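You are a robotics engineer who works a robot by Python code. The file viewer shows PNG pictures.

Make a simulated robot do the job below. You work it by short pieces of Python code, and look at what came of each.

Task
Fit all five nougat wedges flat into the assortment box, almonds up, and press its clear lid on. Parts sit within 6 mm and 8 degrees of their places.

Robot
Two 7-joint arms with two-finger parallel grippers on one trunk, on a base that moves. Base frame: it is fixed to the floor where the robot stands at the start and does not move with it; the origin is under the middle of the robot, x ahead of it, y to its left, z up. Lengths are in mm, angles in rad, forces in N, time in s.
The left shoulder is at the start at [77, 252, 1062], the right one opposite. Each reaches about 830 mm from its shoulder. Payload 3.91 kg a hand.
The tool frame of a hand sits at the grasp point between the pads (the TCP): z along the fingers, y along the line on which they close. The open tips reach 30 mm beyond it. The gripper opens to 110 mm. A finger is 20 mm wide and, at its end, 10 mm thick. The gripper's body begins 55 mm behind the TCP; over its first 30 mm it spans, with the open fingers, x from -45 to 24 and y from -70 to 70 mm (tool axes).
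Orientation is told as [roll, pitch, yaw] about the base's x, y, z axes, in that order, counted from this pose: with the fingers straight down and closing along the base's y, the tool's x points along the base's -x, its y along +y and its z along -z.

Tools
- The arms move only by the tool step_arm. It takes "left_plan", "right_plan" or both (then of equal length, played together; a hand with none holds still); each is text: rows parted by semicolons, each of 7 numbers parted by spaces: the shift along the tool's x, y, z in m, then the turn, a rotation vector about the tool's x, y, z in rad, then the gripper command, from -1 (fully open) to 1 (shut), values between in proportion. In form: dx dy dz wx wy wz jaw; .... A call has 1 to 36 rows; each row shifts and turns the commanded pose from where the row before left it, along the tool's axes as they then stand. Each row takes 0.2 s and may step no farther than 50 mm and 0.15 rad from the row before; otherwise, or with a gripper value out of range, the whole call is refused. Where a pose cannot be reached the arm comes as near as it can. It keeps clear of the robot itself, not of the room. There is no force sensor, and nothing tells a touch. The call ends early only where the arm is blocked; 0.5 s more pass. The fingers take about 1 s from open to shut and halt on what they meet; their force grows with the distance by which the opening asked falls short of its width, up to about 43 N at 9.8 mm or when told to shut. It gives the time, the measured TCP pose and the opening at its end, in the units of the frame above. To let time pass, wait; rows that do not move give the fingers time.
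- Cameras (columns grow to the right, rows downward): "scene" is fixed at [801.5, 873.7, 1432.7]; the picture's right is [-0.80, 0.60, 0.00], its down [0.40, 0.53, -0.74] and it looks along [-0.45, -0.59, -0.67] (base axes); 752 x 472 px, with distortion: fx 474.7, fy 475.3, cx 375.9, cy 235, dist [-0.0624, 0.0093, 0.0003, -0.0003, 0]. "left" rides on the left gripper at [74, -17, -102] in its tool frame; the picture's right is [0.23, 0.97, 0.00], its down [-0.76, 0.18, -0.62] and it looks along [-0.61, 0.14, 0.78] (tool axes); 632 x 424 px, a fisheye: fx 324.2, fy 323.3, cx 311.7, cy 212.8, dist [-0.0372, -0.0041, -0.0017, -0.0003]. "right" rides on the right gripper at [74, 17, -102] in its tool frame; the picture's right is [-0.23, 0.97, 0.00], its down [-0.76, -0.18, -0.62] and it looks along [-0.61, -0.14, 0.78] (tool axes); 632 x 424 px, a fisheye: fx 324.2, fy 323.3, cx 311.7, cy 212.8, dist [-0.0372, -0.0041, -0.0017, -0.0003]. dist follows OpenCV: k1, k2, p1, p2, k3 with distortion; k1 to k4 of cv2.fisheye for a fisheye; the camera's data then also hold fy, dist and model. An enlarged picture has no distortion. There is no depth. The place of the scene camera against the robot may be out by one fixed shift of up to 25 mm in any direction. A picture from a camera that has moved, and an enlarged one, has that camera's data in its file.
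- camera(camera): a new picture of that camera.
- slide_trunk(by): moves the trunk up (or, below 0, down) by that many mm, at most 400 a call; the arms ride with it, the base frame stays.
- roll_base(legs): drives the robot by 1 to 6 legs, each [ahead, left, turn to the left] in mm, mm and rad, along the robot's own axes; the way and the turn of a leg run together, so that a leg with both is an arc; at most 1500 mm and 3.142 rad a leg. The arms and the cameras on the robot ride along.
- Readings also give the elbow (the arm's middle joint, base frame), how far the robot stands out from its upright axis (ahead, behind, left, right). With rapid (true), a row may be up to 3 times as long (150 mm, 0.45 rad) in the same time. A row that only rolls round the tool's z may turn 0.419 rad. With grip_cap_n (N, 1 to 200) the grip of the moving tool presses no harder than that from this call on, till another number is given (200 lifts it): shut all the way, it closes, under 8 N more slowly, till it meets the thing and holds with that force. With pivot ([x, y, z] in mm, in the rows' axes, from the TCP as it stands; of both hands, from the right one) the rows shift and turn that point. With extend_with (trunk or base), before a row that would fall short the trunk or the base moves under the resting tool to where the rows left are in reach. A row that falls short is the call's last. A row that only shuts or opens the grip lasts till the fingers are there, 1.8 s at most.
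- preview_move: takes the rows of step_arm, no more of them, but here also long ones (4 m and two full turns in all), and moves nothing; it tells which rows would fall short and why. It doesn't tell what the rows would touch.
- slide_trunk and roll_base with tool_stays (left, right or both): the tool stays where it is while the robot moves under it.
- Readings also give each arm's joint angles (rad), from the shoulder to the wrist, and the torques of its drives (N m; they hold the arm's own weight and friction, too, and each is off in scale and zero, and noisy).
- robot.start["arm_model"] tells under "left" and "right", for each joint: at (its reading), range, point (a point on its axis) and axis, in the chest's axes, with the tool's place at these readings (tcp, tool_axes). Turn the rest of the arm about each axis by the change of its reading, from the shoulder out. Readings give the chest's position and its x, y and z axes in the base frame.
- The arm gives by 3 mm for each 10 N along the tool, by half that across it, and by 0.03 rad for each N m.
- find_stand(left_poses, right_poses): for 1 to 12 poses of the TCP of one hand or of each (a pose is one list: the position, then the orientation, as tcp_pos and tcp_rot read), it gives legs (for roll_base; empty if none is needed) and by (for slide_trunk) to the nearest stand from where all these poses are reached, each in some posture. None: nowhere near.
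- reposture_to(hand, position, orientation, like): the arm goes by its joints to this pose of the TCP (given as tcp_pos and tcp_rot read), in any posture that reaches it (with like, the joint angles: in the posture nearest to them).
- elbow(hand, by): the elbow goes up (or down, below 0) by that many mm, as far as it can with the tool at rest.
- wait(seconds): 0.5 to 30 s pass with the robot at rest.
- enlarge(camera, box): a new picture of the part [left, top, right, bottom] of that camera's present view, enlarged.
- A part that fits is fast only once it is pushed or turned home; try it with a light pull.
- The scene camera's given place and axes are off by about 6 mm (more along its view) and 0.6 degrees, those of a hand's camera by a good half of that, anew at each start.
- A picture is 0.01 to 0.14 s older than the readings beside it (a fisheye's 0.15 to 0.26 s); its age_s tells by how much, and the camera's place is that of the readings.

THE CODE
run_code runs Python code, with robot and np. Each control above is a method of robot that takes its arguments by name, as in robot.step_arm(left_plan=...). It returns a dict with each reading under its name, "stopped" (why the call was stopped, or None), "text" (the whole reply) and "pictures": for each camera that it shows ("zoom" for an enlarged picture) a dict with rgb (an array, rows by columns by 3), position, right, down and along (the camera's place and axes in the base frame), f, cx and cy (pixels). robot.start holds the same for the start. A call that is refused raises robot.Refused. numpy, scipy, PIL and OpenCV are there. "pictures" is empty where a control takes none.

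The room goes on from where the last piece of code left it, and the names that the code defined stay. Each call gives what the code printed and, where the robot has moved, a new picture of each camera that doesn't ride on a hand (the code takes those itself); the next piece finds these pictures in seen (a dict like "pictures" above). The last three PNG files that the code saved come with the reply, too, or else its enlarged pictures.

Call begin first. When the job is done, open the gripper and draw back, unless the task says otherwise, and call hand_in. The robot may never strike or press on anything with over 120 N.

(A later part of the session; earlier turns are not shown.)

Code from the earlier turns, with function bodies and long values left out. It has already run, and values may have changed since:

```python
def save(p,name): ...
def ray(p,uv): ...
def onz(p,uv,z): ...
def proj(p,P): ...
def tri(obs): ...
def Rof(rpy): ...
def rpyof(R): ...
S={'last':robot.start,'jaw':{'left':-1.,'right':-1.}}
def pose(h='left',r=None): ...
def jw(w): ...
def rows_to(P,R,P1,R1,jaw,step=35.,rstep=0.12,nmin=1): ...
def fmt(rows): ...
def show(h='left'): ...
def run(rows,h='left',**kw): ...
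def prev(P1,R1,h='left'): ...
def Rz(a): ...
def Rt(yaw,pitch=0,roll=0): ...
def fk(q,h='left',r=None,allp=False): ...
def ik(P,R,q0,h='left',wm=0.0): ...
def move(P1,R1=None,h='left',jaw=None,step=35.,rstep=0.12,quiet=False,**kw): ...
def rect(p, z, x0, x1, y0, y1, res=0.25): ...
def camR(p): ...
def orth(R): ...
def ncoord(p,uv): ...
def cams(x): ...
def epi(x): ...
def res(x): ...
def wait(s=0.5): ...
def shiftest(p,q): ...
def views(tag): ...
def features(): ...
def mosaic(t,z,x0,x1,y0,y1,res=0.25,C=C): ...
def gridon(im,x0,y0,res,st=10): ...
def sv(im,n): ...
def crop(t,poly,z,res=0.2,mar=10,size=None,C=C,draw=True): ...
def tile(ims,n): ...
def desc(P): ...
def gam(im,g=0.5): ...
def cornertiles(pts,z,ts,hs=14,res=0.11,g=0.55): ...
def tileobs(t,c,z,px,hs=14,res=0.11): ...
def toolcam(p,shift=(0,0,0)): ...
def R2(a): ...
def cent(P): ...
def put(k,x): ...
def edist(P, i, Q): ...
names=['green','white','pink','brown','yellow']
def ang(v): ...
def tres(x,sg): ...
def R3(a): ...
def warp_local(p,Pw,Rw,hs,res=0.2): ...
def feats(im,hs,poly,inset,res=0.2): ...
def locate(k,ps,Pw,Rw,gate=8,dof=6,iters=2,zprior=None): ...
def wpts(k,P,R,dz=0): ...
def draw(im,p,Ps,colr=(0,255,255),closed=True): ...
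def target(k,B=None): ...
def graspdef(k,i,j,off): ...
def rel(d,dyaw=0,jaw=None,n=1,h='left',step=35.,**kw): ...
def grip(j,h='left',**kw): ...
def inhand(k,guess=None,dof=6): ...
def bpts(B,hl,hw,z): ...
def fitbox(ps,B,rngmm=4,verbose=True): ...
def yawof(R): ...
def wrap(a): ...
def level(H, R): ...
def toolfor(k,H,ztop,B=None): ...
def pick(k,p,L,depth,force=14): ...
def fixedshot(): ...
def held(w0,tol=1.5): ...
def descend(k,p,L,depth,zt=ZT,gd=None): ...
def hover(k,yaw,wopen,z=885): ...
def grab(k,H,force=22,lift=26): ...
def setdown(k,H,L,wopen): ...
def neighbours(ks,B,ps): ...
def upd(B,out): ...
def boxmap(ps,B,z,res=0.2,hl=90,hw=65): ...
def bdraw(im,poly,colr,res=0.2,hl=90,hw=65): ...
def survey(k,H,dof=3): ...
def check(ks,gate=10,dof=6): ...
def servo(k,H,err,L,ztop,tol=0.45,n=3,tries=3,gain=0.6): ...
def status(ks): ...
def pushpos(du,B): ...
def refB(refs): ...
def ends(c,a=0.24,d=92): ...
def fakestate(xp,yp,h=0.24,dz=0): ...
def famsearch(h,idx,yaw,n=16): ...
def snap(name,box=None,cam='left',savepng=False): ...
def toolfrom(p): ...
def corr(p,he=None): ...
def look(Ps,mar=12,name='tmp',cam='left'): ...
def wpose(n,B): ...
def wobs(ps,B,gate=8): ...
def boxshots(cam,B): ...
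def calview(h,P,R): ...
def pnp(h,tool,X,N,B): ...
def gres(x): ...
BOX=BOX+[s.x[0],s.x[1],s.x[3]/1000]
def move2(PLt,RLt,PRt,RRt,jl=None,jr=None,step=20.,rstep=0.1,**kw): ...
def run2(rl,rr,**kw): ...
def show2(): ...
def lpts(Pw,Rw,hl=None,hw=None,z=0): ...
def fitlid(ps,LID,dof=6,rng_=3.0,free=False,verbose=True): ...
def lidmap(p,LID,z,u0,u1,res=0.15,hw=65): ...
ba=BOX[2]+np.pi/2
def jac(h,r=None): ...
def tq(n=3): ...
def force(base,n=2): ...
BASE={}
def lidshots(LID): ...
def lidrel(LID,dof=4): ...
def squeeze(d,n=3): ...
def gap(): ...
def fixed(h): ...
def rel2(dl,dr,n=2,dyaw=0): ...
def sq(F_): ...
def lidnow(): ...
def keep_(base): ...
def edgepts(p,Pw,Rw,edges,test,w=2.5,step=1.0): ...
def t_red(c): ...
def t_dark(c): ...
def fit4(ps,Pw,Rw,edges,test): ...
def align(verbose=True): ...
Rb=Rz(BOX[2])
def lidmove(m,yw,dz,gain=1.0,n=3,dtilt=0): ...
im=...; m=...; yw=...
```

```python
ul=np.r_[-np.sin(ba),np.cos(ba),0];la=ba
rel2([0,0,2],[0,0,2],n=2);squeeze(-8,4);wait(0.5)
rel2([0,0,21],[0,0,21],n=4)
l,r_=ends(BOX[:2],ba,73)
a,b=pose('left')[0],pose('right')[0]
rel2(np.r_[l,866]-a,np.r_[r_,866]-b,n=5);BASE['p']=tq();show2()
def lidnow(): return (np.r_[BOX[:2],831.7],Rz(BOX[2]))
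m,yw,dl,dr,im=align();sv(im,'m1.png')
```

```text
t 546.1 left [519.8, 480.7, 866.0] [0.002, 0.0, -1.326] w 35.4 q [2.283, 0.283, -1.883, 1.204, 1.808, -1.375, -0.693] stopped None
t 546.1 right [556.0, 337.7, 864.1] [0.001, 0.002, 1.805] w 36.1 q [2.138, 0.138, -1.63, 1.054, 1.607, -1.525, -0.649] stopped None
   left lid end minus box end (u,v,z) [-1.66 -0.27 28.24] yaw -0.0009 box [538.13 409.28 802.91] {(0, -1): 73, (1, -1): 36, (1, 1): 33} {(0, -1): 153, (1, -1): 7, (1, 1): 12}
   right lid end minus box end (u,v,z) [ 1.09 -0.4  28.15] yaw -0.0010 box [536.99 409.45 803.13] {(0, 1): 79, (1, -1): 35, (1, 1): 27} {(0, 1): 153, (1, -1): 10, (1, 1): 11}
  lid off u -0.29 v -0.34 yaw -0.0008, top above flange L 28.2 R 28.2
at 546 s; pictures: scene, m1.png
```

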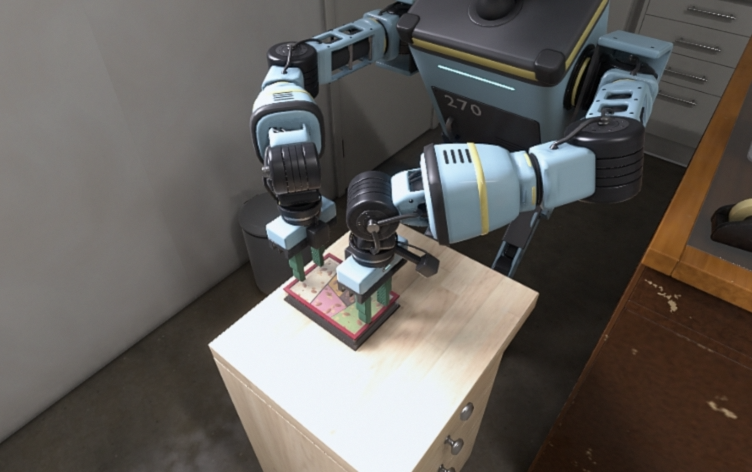

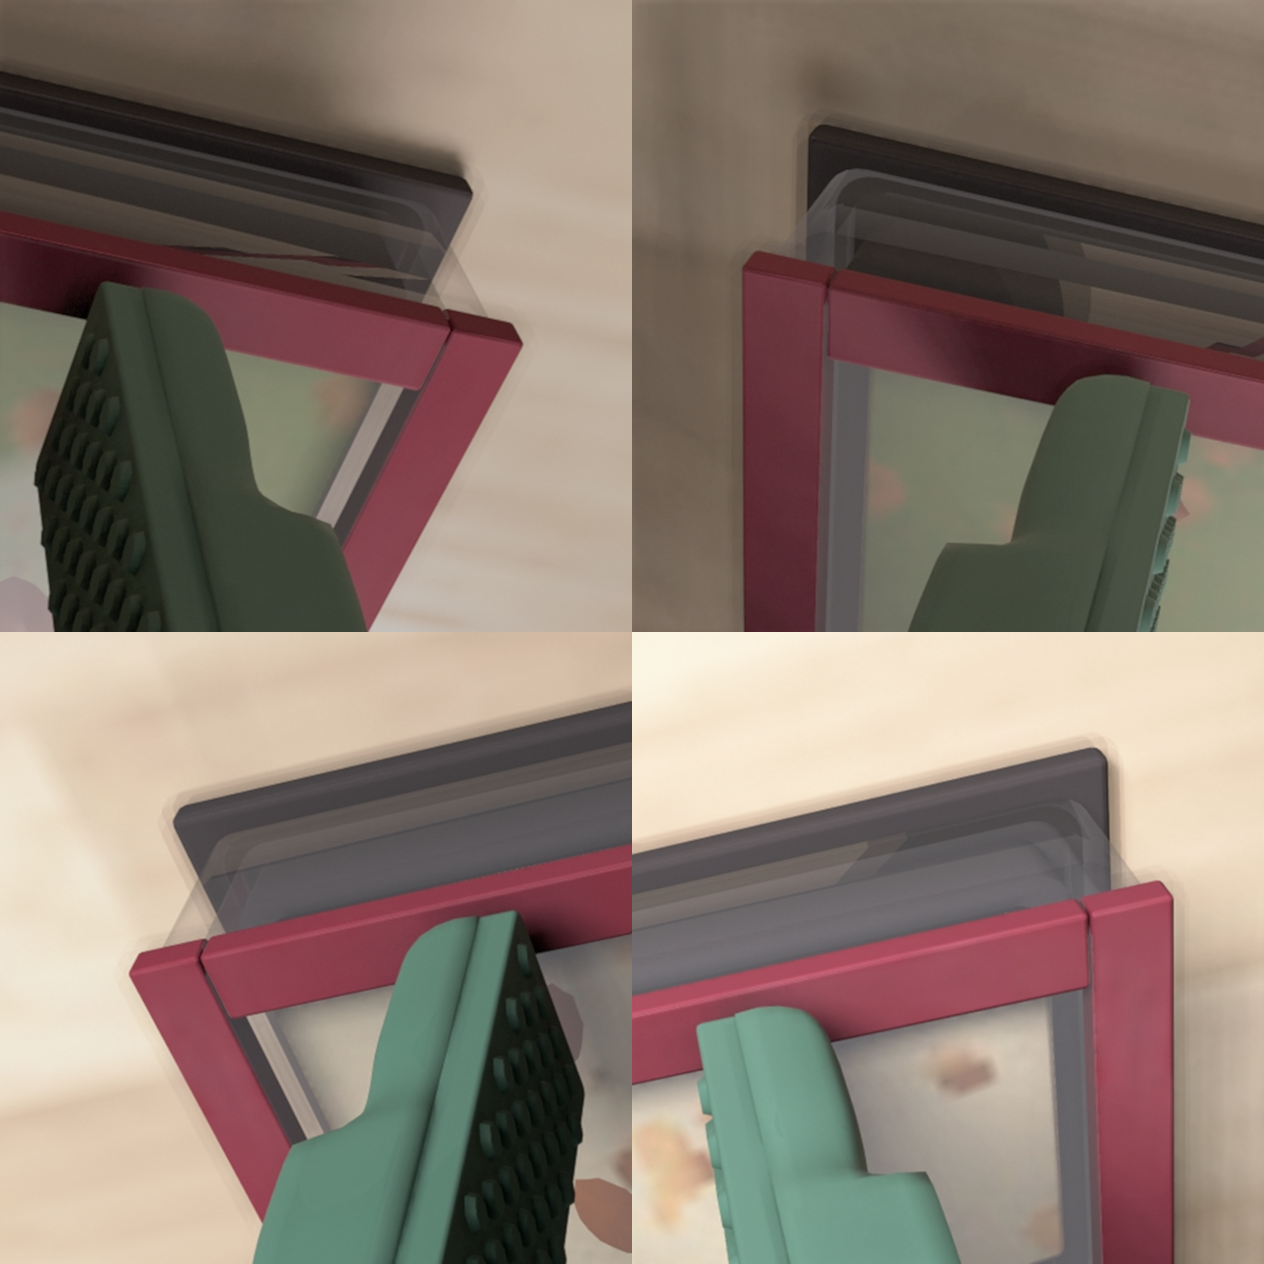

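```python
rel2([0,0,-5],[0,0,-3.7],n=3);F_=force(BASE['p']);m,yw,dl,dr,im=align(False)
tot=0
for i in range(7):
    fl,fr=-F_['left'][2],-F_['right'][2]
    if fl+fr>44: break
    b_=np.clip((fl-fr)*0.12,-0.8,0.8)
    rel2([0,0,-1.7+b_],[0,0,-1.7-b_],n=2);tot+=1.7;F_=force(BASE['p']);m,yw,dl,dr,im=align(False);print('  down',tot,pose('left')[0][2],pose('right')[0][2])
    if S['last']['stopped']: break
show2();sv(im,'m1.png')
```

```text
force by hand (ahead, left, up): L [ 0.05 -0.1  -0.03] R [0.17 0.15 0.26]
  lid off u -0.28 v -0.32 yaw -0.0007, top above flange L 28.2 R 28.1
  force by hand (ahead, left, up): L [ 0.23 -2.95 -2.75] R [-0.7   2.54 -3.2 ]
  lid off u -0.29 v -0.32 yaw -0.0008, top above flange L 28.2 R 28.1
  down 1.7 860.4 860.7
  force by hand (ahead, left, up): L [-1.   -1.57 -5.95] R [ 2.71  3.37 -6.89]
  lid off u -0.29 v -0.33 yaw -0.0005, top above flange L 28.2 R 28.1
  down 3.4 860.0 860.7
  force by hand (ahead, left, up): L [-1.26 -2.14 -7.52] R [  1.68   4.59 -10.36]
  lid off u -0.28 v -0.33 yaw -0.0005, top above flange L 28.2 R 28.1
  down 5.1 860.0 860.6
  force by hand (ahead, left, up): L [ -1.16  -2.6  -11.04] R [  1.2    4.71 -11.92]
  lid off u -0.29 v -0.33 yaw -0.0005, top above flange L 28.2 R 28.1
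  down 6.8 859.9 860.6
  force by hand (ahead, left, up): L [ -1.45  -2.74 -14.45] R [  2.39   3.89 -13.53]
  lid off u -0.30 v -0.32 yaw -0.0005, top above flange L 28.1 R 28.1
  down 8.5 859.9 860.6
  force by hand (ahead, left, up): L [ -1.52  -3.11 -16.16] R [  1.1    4.77 -17.11]
  lid off u -0.29 v -0.34 yaw -0.0008, top above flange L 28.1 R 28.1
  down 10.2 859.9 860.6
  force by hand (ahead, left, up): L [  0.01  -4.93 -21.5 ] R [  0.33   5.07 -20.23]
  lid off u -0.29 v -0.33 yaw -0.0010, top above flange L 28.1 R 28.1
  down 11.899999999999999 859.9 860.6
t 560.0 left [518.0, 480.2, 859.9] [0.002, 0.002, -1.326] w 35.7 q [2.271, 0.278, -1.876, 1.189, 1.799, -1.377, -0.7] stopped None
t 560.0 right [554.4, 338.9, 860.6] [-0.001, 0.002, 1.807] w 35.4 q [2.15, 0.131, -1.665, 1.044, 1.634, -1.503, -0.656] stopped None
at 560 s; pictures: scene, m1.png
```

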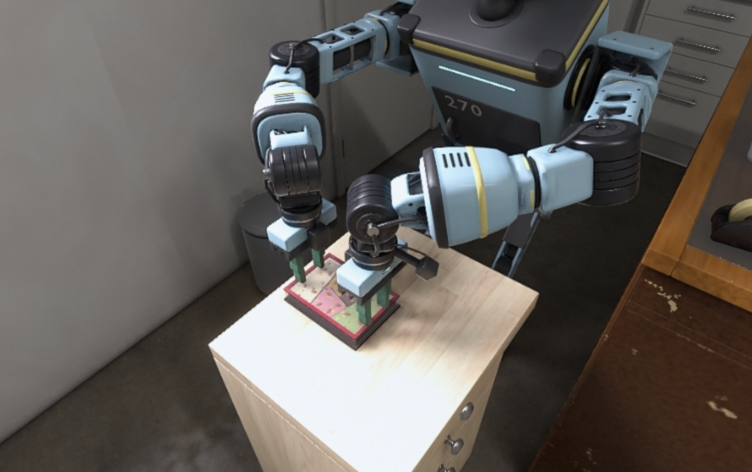

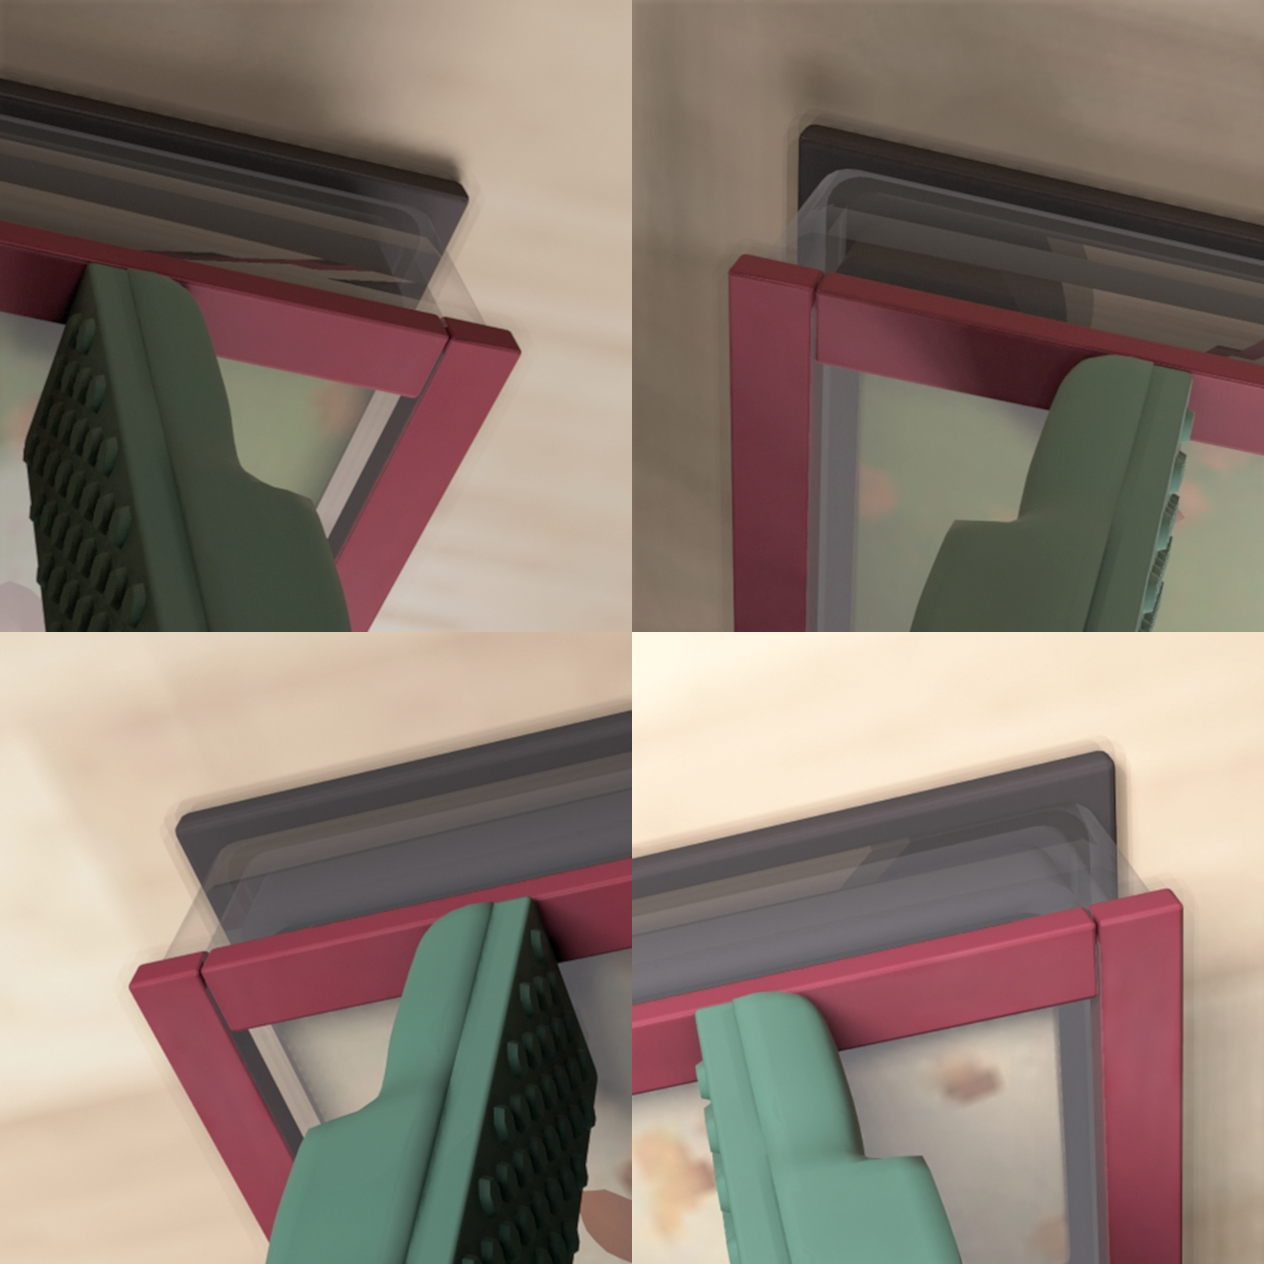

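```python
rel2([0,0,tot+6],[0,0,tot+6],n=5);wait(0.6)
l,r_=ends(BOX[:2],ba,100)
a,b=pose('left')[0],pose('right')[0]
rel2(np.r_[l,867]-a,np.r_[r_,867]-b,n=4);wait(0.6);print(gap())
a,b=pose('left')[0],pose('right')[0]
rel2(np.r_[l,847]-a,np.r_[r_,847]-b,n=5);BASE['t']=tq();show2()
gl=-(Rb.T@(pose('left')[0]-np.r_[BOX[:2],0]))[0]-92.6;gr=(Rb.T@(pose('right')[0]-np.r_[BOX[:2],0]))[0]-92.6;print(gl,gr)
rel2(-ul*gl,ul*gr,n=4);F_=force(BASE['t'])
for i in range(4):
    s_=sq(F_)
    if s_>10: break
    squeeze(min(2.2,(12-s_)/2.7));F_=force(BASE['t'])
m,yw,dl,dr,im=align();zb0=robot.enlarge(camera='scene',box=[315,295,405,360])['pictures']['zoom']
for i in range(3):
    rel2([0,0,1.7],[0,0,1.7],n=2);F_=force(BASE['t']);m,yw,dl,dr,im=align();print(pose('left')[0][2],pose('right')[0][2])
    if m[2]>29: break
zb1=robot.enlarge(camera='scene',box=[315,295,405,360])['pictures']['zoom']
sv(tile([zb0['rgb'],zb1['rgb']],1),'m1.png')
```

```text
[ -1.83 202.58   0.2 ]
t 566.7 left [512.8, 505.7, 847.6] [0.0, 0.002, -1.326] w 35.7 q [2.25, 0.342, -1.887, 1.234, 1.773, -1.354, -0.717] stopped None
t 566.7 right [559.9, 313.8, 847.3] [0.001, 0.002, 1.805] w 35.6 q [2.119, 0.211, -1.656, 1.126, 1.6, -1.489, -0.651] stopped None
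6.525102187678925 5.8704916057373
  force by hand (ahead, left, up): L [ 0.56  0.17 -0.16] R [ 0.23  0.07 -0.05]
  force by hand (ahead, left, up): L [-0.55 -4.52 -0.59] R [ 0.88  5.5  -0.97]
  force by hand (ahead, left, up): L [ 0.75 -8.69 -0.93] R [ 2.1   8.58 -1.25]
  force by hand (ahead, left, up): L [  0.26 -11.13  -0.87] R [ 3.17 11.76 -1.37]
   left lid end minus box end (u,v,z) [-1.74 -0.29 28.08] yaw -0.0009 box [537.3  409.65 804.09] {(0, -1): 64, (1, -1): 36, (1, 1): 12} {(0, -1): 84, (1, -1): 7, (1, 1): 16}
   right lid end minus box end (u,v,z) [ 1.15 -0.4  28.02] yaw -0.0006 box [537.1  410.3  804.57] {(0, 1): 63, (1, -1): 33, (1, 1): 11} {(0, 1): 98, (1, -1): 10, (1, 1): 12}
  lid off u -0.29 v -0.34 yaw -0.0006, top above flange L 28.1 R 28.0
  force by hand (ahead, left, up): L [  0.15 -10.75   0.71] R [ 2.52 11.95  0.49]
   left lid end minus box end (u,v,z) [-1.71 -0.28 28.04] yaw -0.0008 box [537.56 409.65 804.08] {(0, -1): 63, (1, -1): 36, (1, 1): 12} {(0, -1): 84, (1, -1): 7, (1, 1): 16}
   right lid end minus box end (u,v,z) [ 1.14 -0.41 28.01] yaw -0.0003 box [537.68 410.4  804.29] {(0, 1): 63, (1, -1): 34, (1, 1): 11} {(0, 1): 100, (1, -1): 10, (1, 1): 12}
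  lid off u -0.28 v -0.35 yaw -0.0008, top above flange L 28.0 R 28.0
847.4 847.5
  force by hand (ahead, left, up): L [ -0.51 -10.29   2.44] R [ 1.82 11.06  2.09]
   left lid end minus box end (u,v,z) [-1.87 -0.24 28.11] yaw -0.0012 box [537.52 409.14 803.78] {(0, -1): 64, (1, -1): 36, (1, 1): 12} {(0, -1): 85, (1, -1): 7, (1, 1): 16}
   right lid end minus box end (u,v,z) [ 1.08 -0.37 28.04] yaw -0.0016 box [537.41 410.6  804.49] {(0, 1): 64, (1, -1): 33, (1, 1): 11} {(0, 1): 101, (1, -1): 7, (1, 1): 12}
  lid off u -0.40 v -0.31 yaw -0.0008, top above flange L 28.1 R 28.0
847.1 847.1
  force by hand (ahead, left, up): L [  0.32 -10.44   2.62] R [ 1.15 11.05  2.42]
   left lid end minus box end (u,v,z) [-1.73 -0.04 28.19] yaw 0.0014 box [537.48 409.41 805.87] {(0, -1): 64, (1, -1): 34, (1, 1): 12} {(0, -1): 87, (1, -1): 7, (1, 1): 16}
   right lid end minus box end (u,v,z) [ 1.27 -0.2  28.16] yaw -0.0023 box [537.87 409.66 805.44] {(0, 1): 64, (1, -1): 32, (1, 1): 11} {(0, 1): 99, (1, -1): 7, (1, 1): 12}
  lid off u -0.23 v -0.12 yaw -0.0010, top above flange L 28.2 R 28.2
849.3 848.9
at 579 s; pictures: scene, m1.png
```

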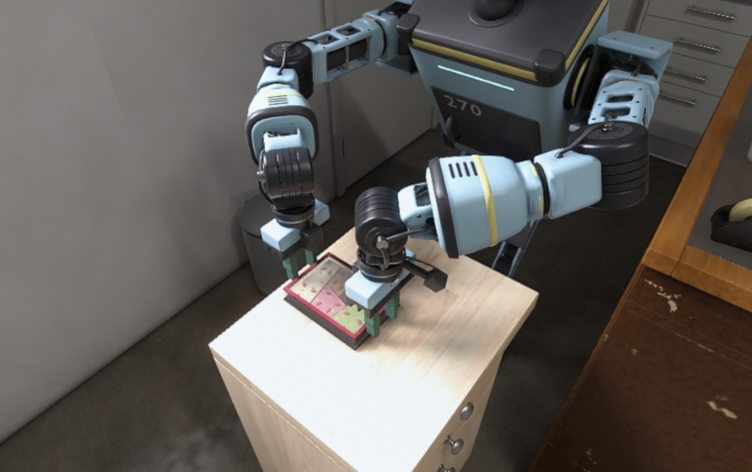

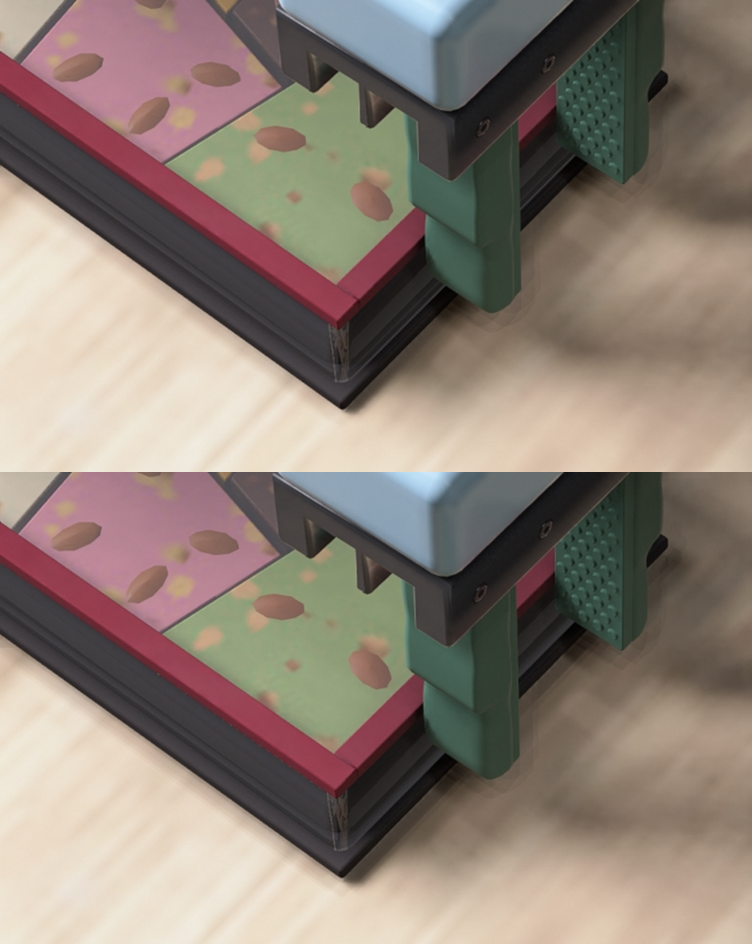

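```python
rel2([0,0,-4.2],[0,0,-4.2],n=4);F_=force(BASE['t'])
squeeze(-11,5);wait(0.5)
a,b=pose('left')[0],pose('right')[0]
rel2([0,0,867-a[2]],[0,0,867-b[2]],n=4)
l,r_=ends(BOX[:2],ba,73);a,b=pose('left')[0],pose('right')[0]
rel2(np.r_[l,866]-a,np.r_[r_,866]-b,n=5);BASE['p']=tq();show2()
a,b=pose('left')[0],pose('right')[0]
rel2([0,0,860.5-a[2]],[0,0,860.5-b[2]],n=3)
rel2([0,0,-9],[0,0,-9],n=5);F_=force(BASE['p'])
rel2([0,0,16],[0,0,16],n=5);wait(0.8);m,yw,dl,dr,im=align()
rel2(ul*25+[0,0,70],-ul*45+[0,0,70],n=6)
run2([[0,0,0,0,0,0,-1]],[[0,0,0,0,0,0,-1]]);wait(0.8);show2()
```

```text
force by hand (ahead, left, up): L [ -0.19 -10.41  -0.09] R [ 2.61 11.85 -0.93]
t 586.9 left [519.7, 480.3, 867.2] [-0.001, 0.002, -1.326] w 36.0 q [2.279, 0.279, -1.874, 1.196, 1.803, -1.384, -0.696] stopped None
t 586.9 right [555.2, 339.1, 865.5] [0.0, 0.002, 1.805] w 35.6 q [2.14, 0.134, -1.634, 1.052, 1.611, -1.525, -0.648] stopped None
  force by hand (ahead, left, up): L [ -0.83  -2.35 -16.17] R [ -1.23   1.02 -14.49]
   left lid end minus box end (u,v,z) [-1.6  -0.23 28.21] yaw -0.0007 box [537.13 408.74 803.42] {(0, -1): 83, (1, -1): 36, (1, 1): 33} {(0, -1): 152, (1, -1): 7, (1, 1): 13}
   right lid end minus box end (u,v,z) [ 1.07 -0.39 28.16] yaw -0.0009 box [537.29 409.97 804.26] {(0, 1): 86, (1, -1): 34, (1, 1): 28} {(0, 1): 153, (1, -1): 9, (1, 1): 10}
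  lid off u -0.26 v -0.31 yaw -0.0010, top above flange L 28.2 R 28.2
t 595.6 left [513.3, 503.7, 936.9] [-0.001, 0.002, -1.326] w 109.9 q [2.426, 0.333, -1.868, 1.213, 1.897, -1.487, -0.742] stopped None
t 595.6 right [566.8, 296.2, 938.4] [0.0, 0.002, 1.805] w 109.8 q [2.281, 0.251, -1.607, 1.138, 1.698, -1.63, -0.677] stopped None
at 596 s; pictures: scene, 1913_zoom.png, 1915_zoom.png, 1917_zoom.png
```

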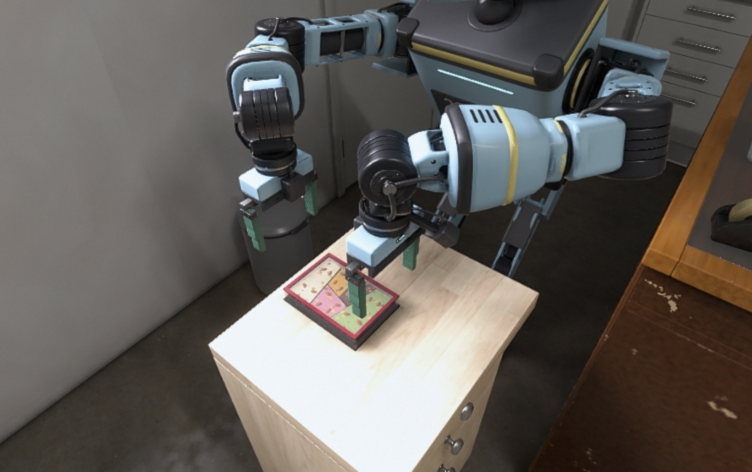

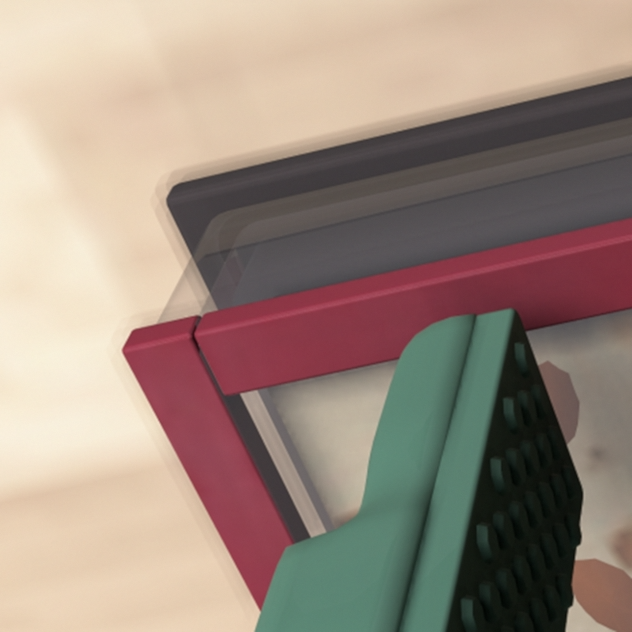

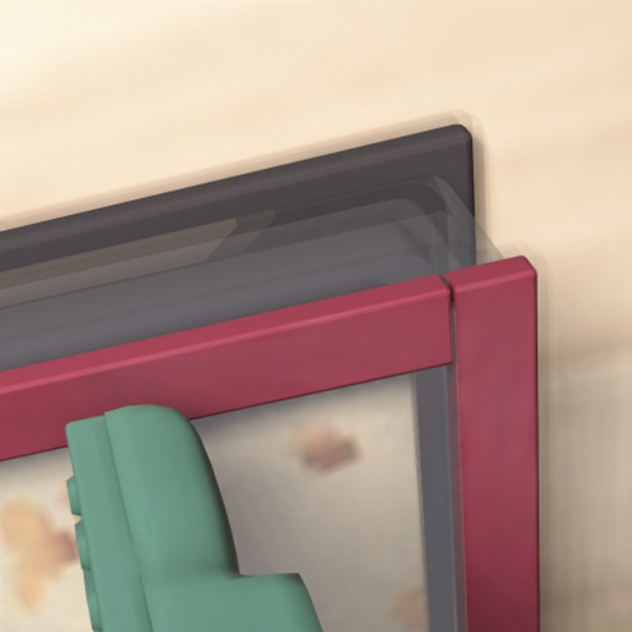

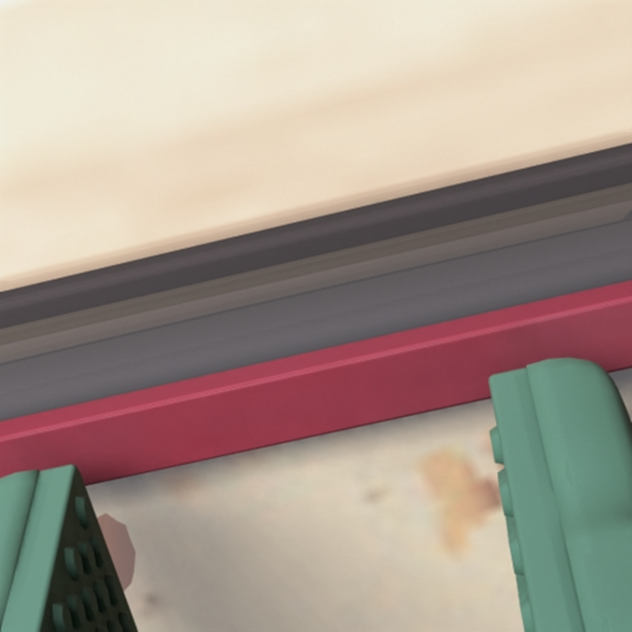

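```python
rel2([0,0,0],-ul*70+[-40,0,60],n=5)
move([525,455,945],Rt(-1.33));wait(0.9)
B,out,p=check(names,dof=6);upd(B,out);sv(gam(p['rgb'],0.7),'m1.png')
move([400,560,1050],Rt(-1.33));wait(0.6);show2()
z=robot.enlarge(camera='scene',box=[275,250,415,360])['pictures']['zoom'];save(z,'m2.png')
```

```text
t 598.0 left [523.7, 455.4, 946.3] [-0.001, 0.002, -1.326] w 109.9 q [2.443, 0.208, -1.857, 1.124, 1.932, -1.508, -0.705] stopped None
  box [537.23 410.08] -1.3288 {(0, -1): (50, 0.0), (1, 1): (2, 0.05), (1, -1): (1, 0.12)}
  locate green n 381 inl 366 med 0.08 P [528.98 462.61 825.5 ] rpy(deg) [  -0.05   -0.02 -177.29]
  locate white n 119 inl 97 med 0.11 P [553.46 358.82 825.28] rpy(deg) [ 0.16  0.05 98.46]
  locate pink n 53 inl 51 med 0.10 P [564.24 412.71 825.29] rpy(deg) [-0.4   0.08 54.62]
  locate brown n 104 inl 89 med 0.10 P [510.13 420.9  825.51] rpy(deg) [ 0.13  0.12 -6.27]
  locate yellow n 49 inl 44 med 0.10 P [517.66 386.72 825.4 ] rpy(deg) [ -0.19  -0.26 -20.46]
green [-1.5   0.99] 0.05
white [-1.56  0.24] -0.04
pink [-2.27  1.38] -0.10
brown [-1.84 -0.71] -0.16
yellow [-2.35  0.57] -0.64
t 600.5 left [400.0, 560.9, 1049.2] [0.007, -0.003, -1.336] w 109.9 q [2.683, 0.679, -1.817, 1.642, 1.995, -1.646, -0.651] stopped None
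t 601.1 left [400.4, 560.6, 1049.1] [0.007, 0.0, -1.336] w 109.9 q [2.681, 0.677, -1.817, 1.639, 1.995, -1.648, -0.651] stopped None
t 601.1 right [542.9, 227.3, 999.1] [0.0, 0.002, 1.805] w 109.8 q [2.379, 0.464, -1.574, 1.389, 1.768, -1.717, -0.625] stopped None
at 601 s; pictures: scene, m1.png, m2.png
```

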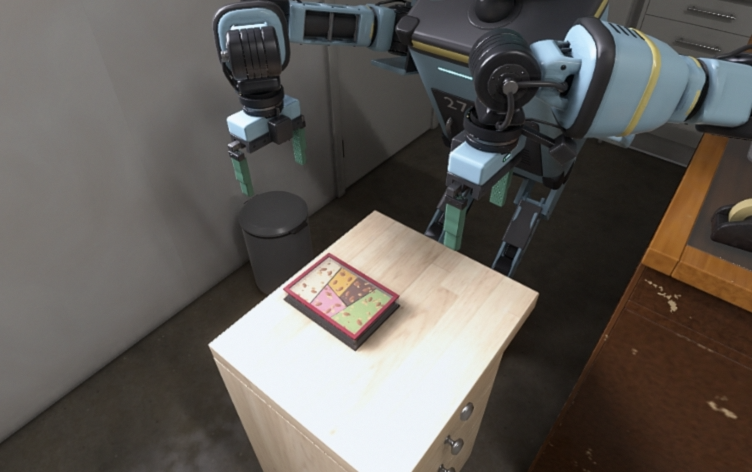

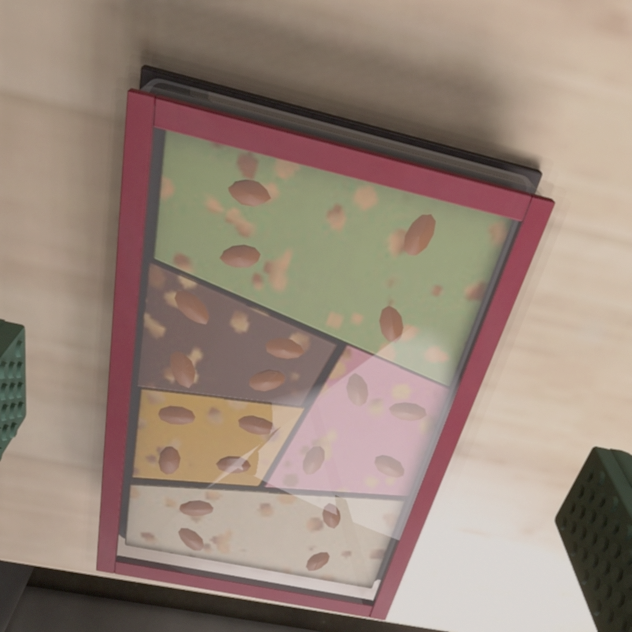

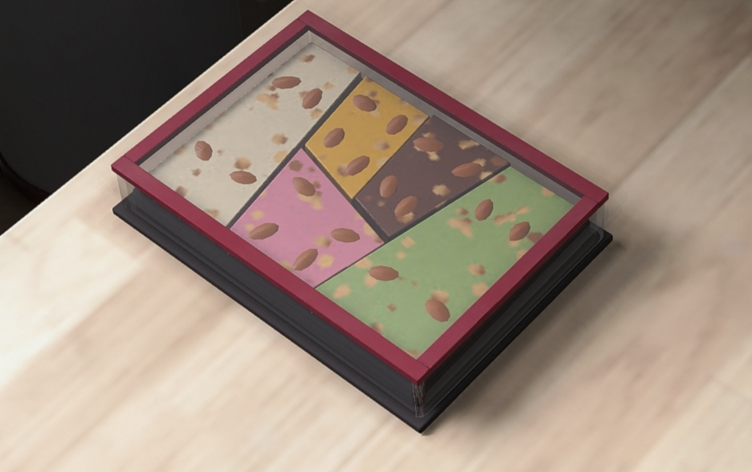

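Request:
hand_in()

```text
Handed in.
```

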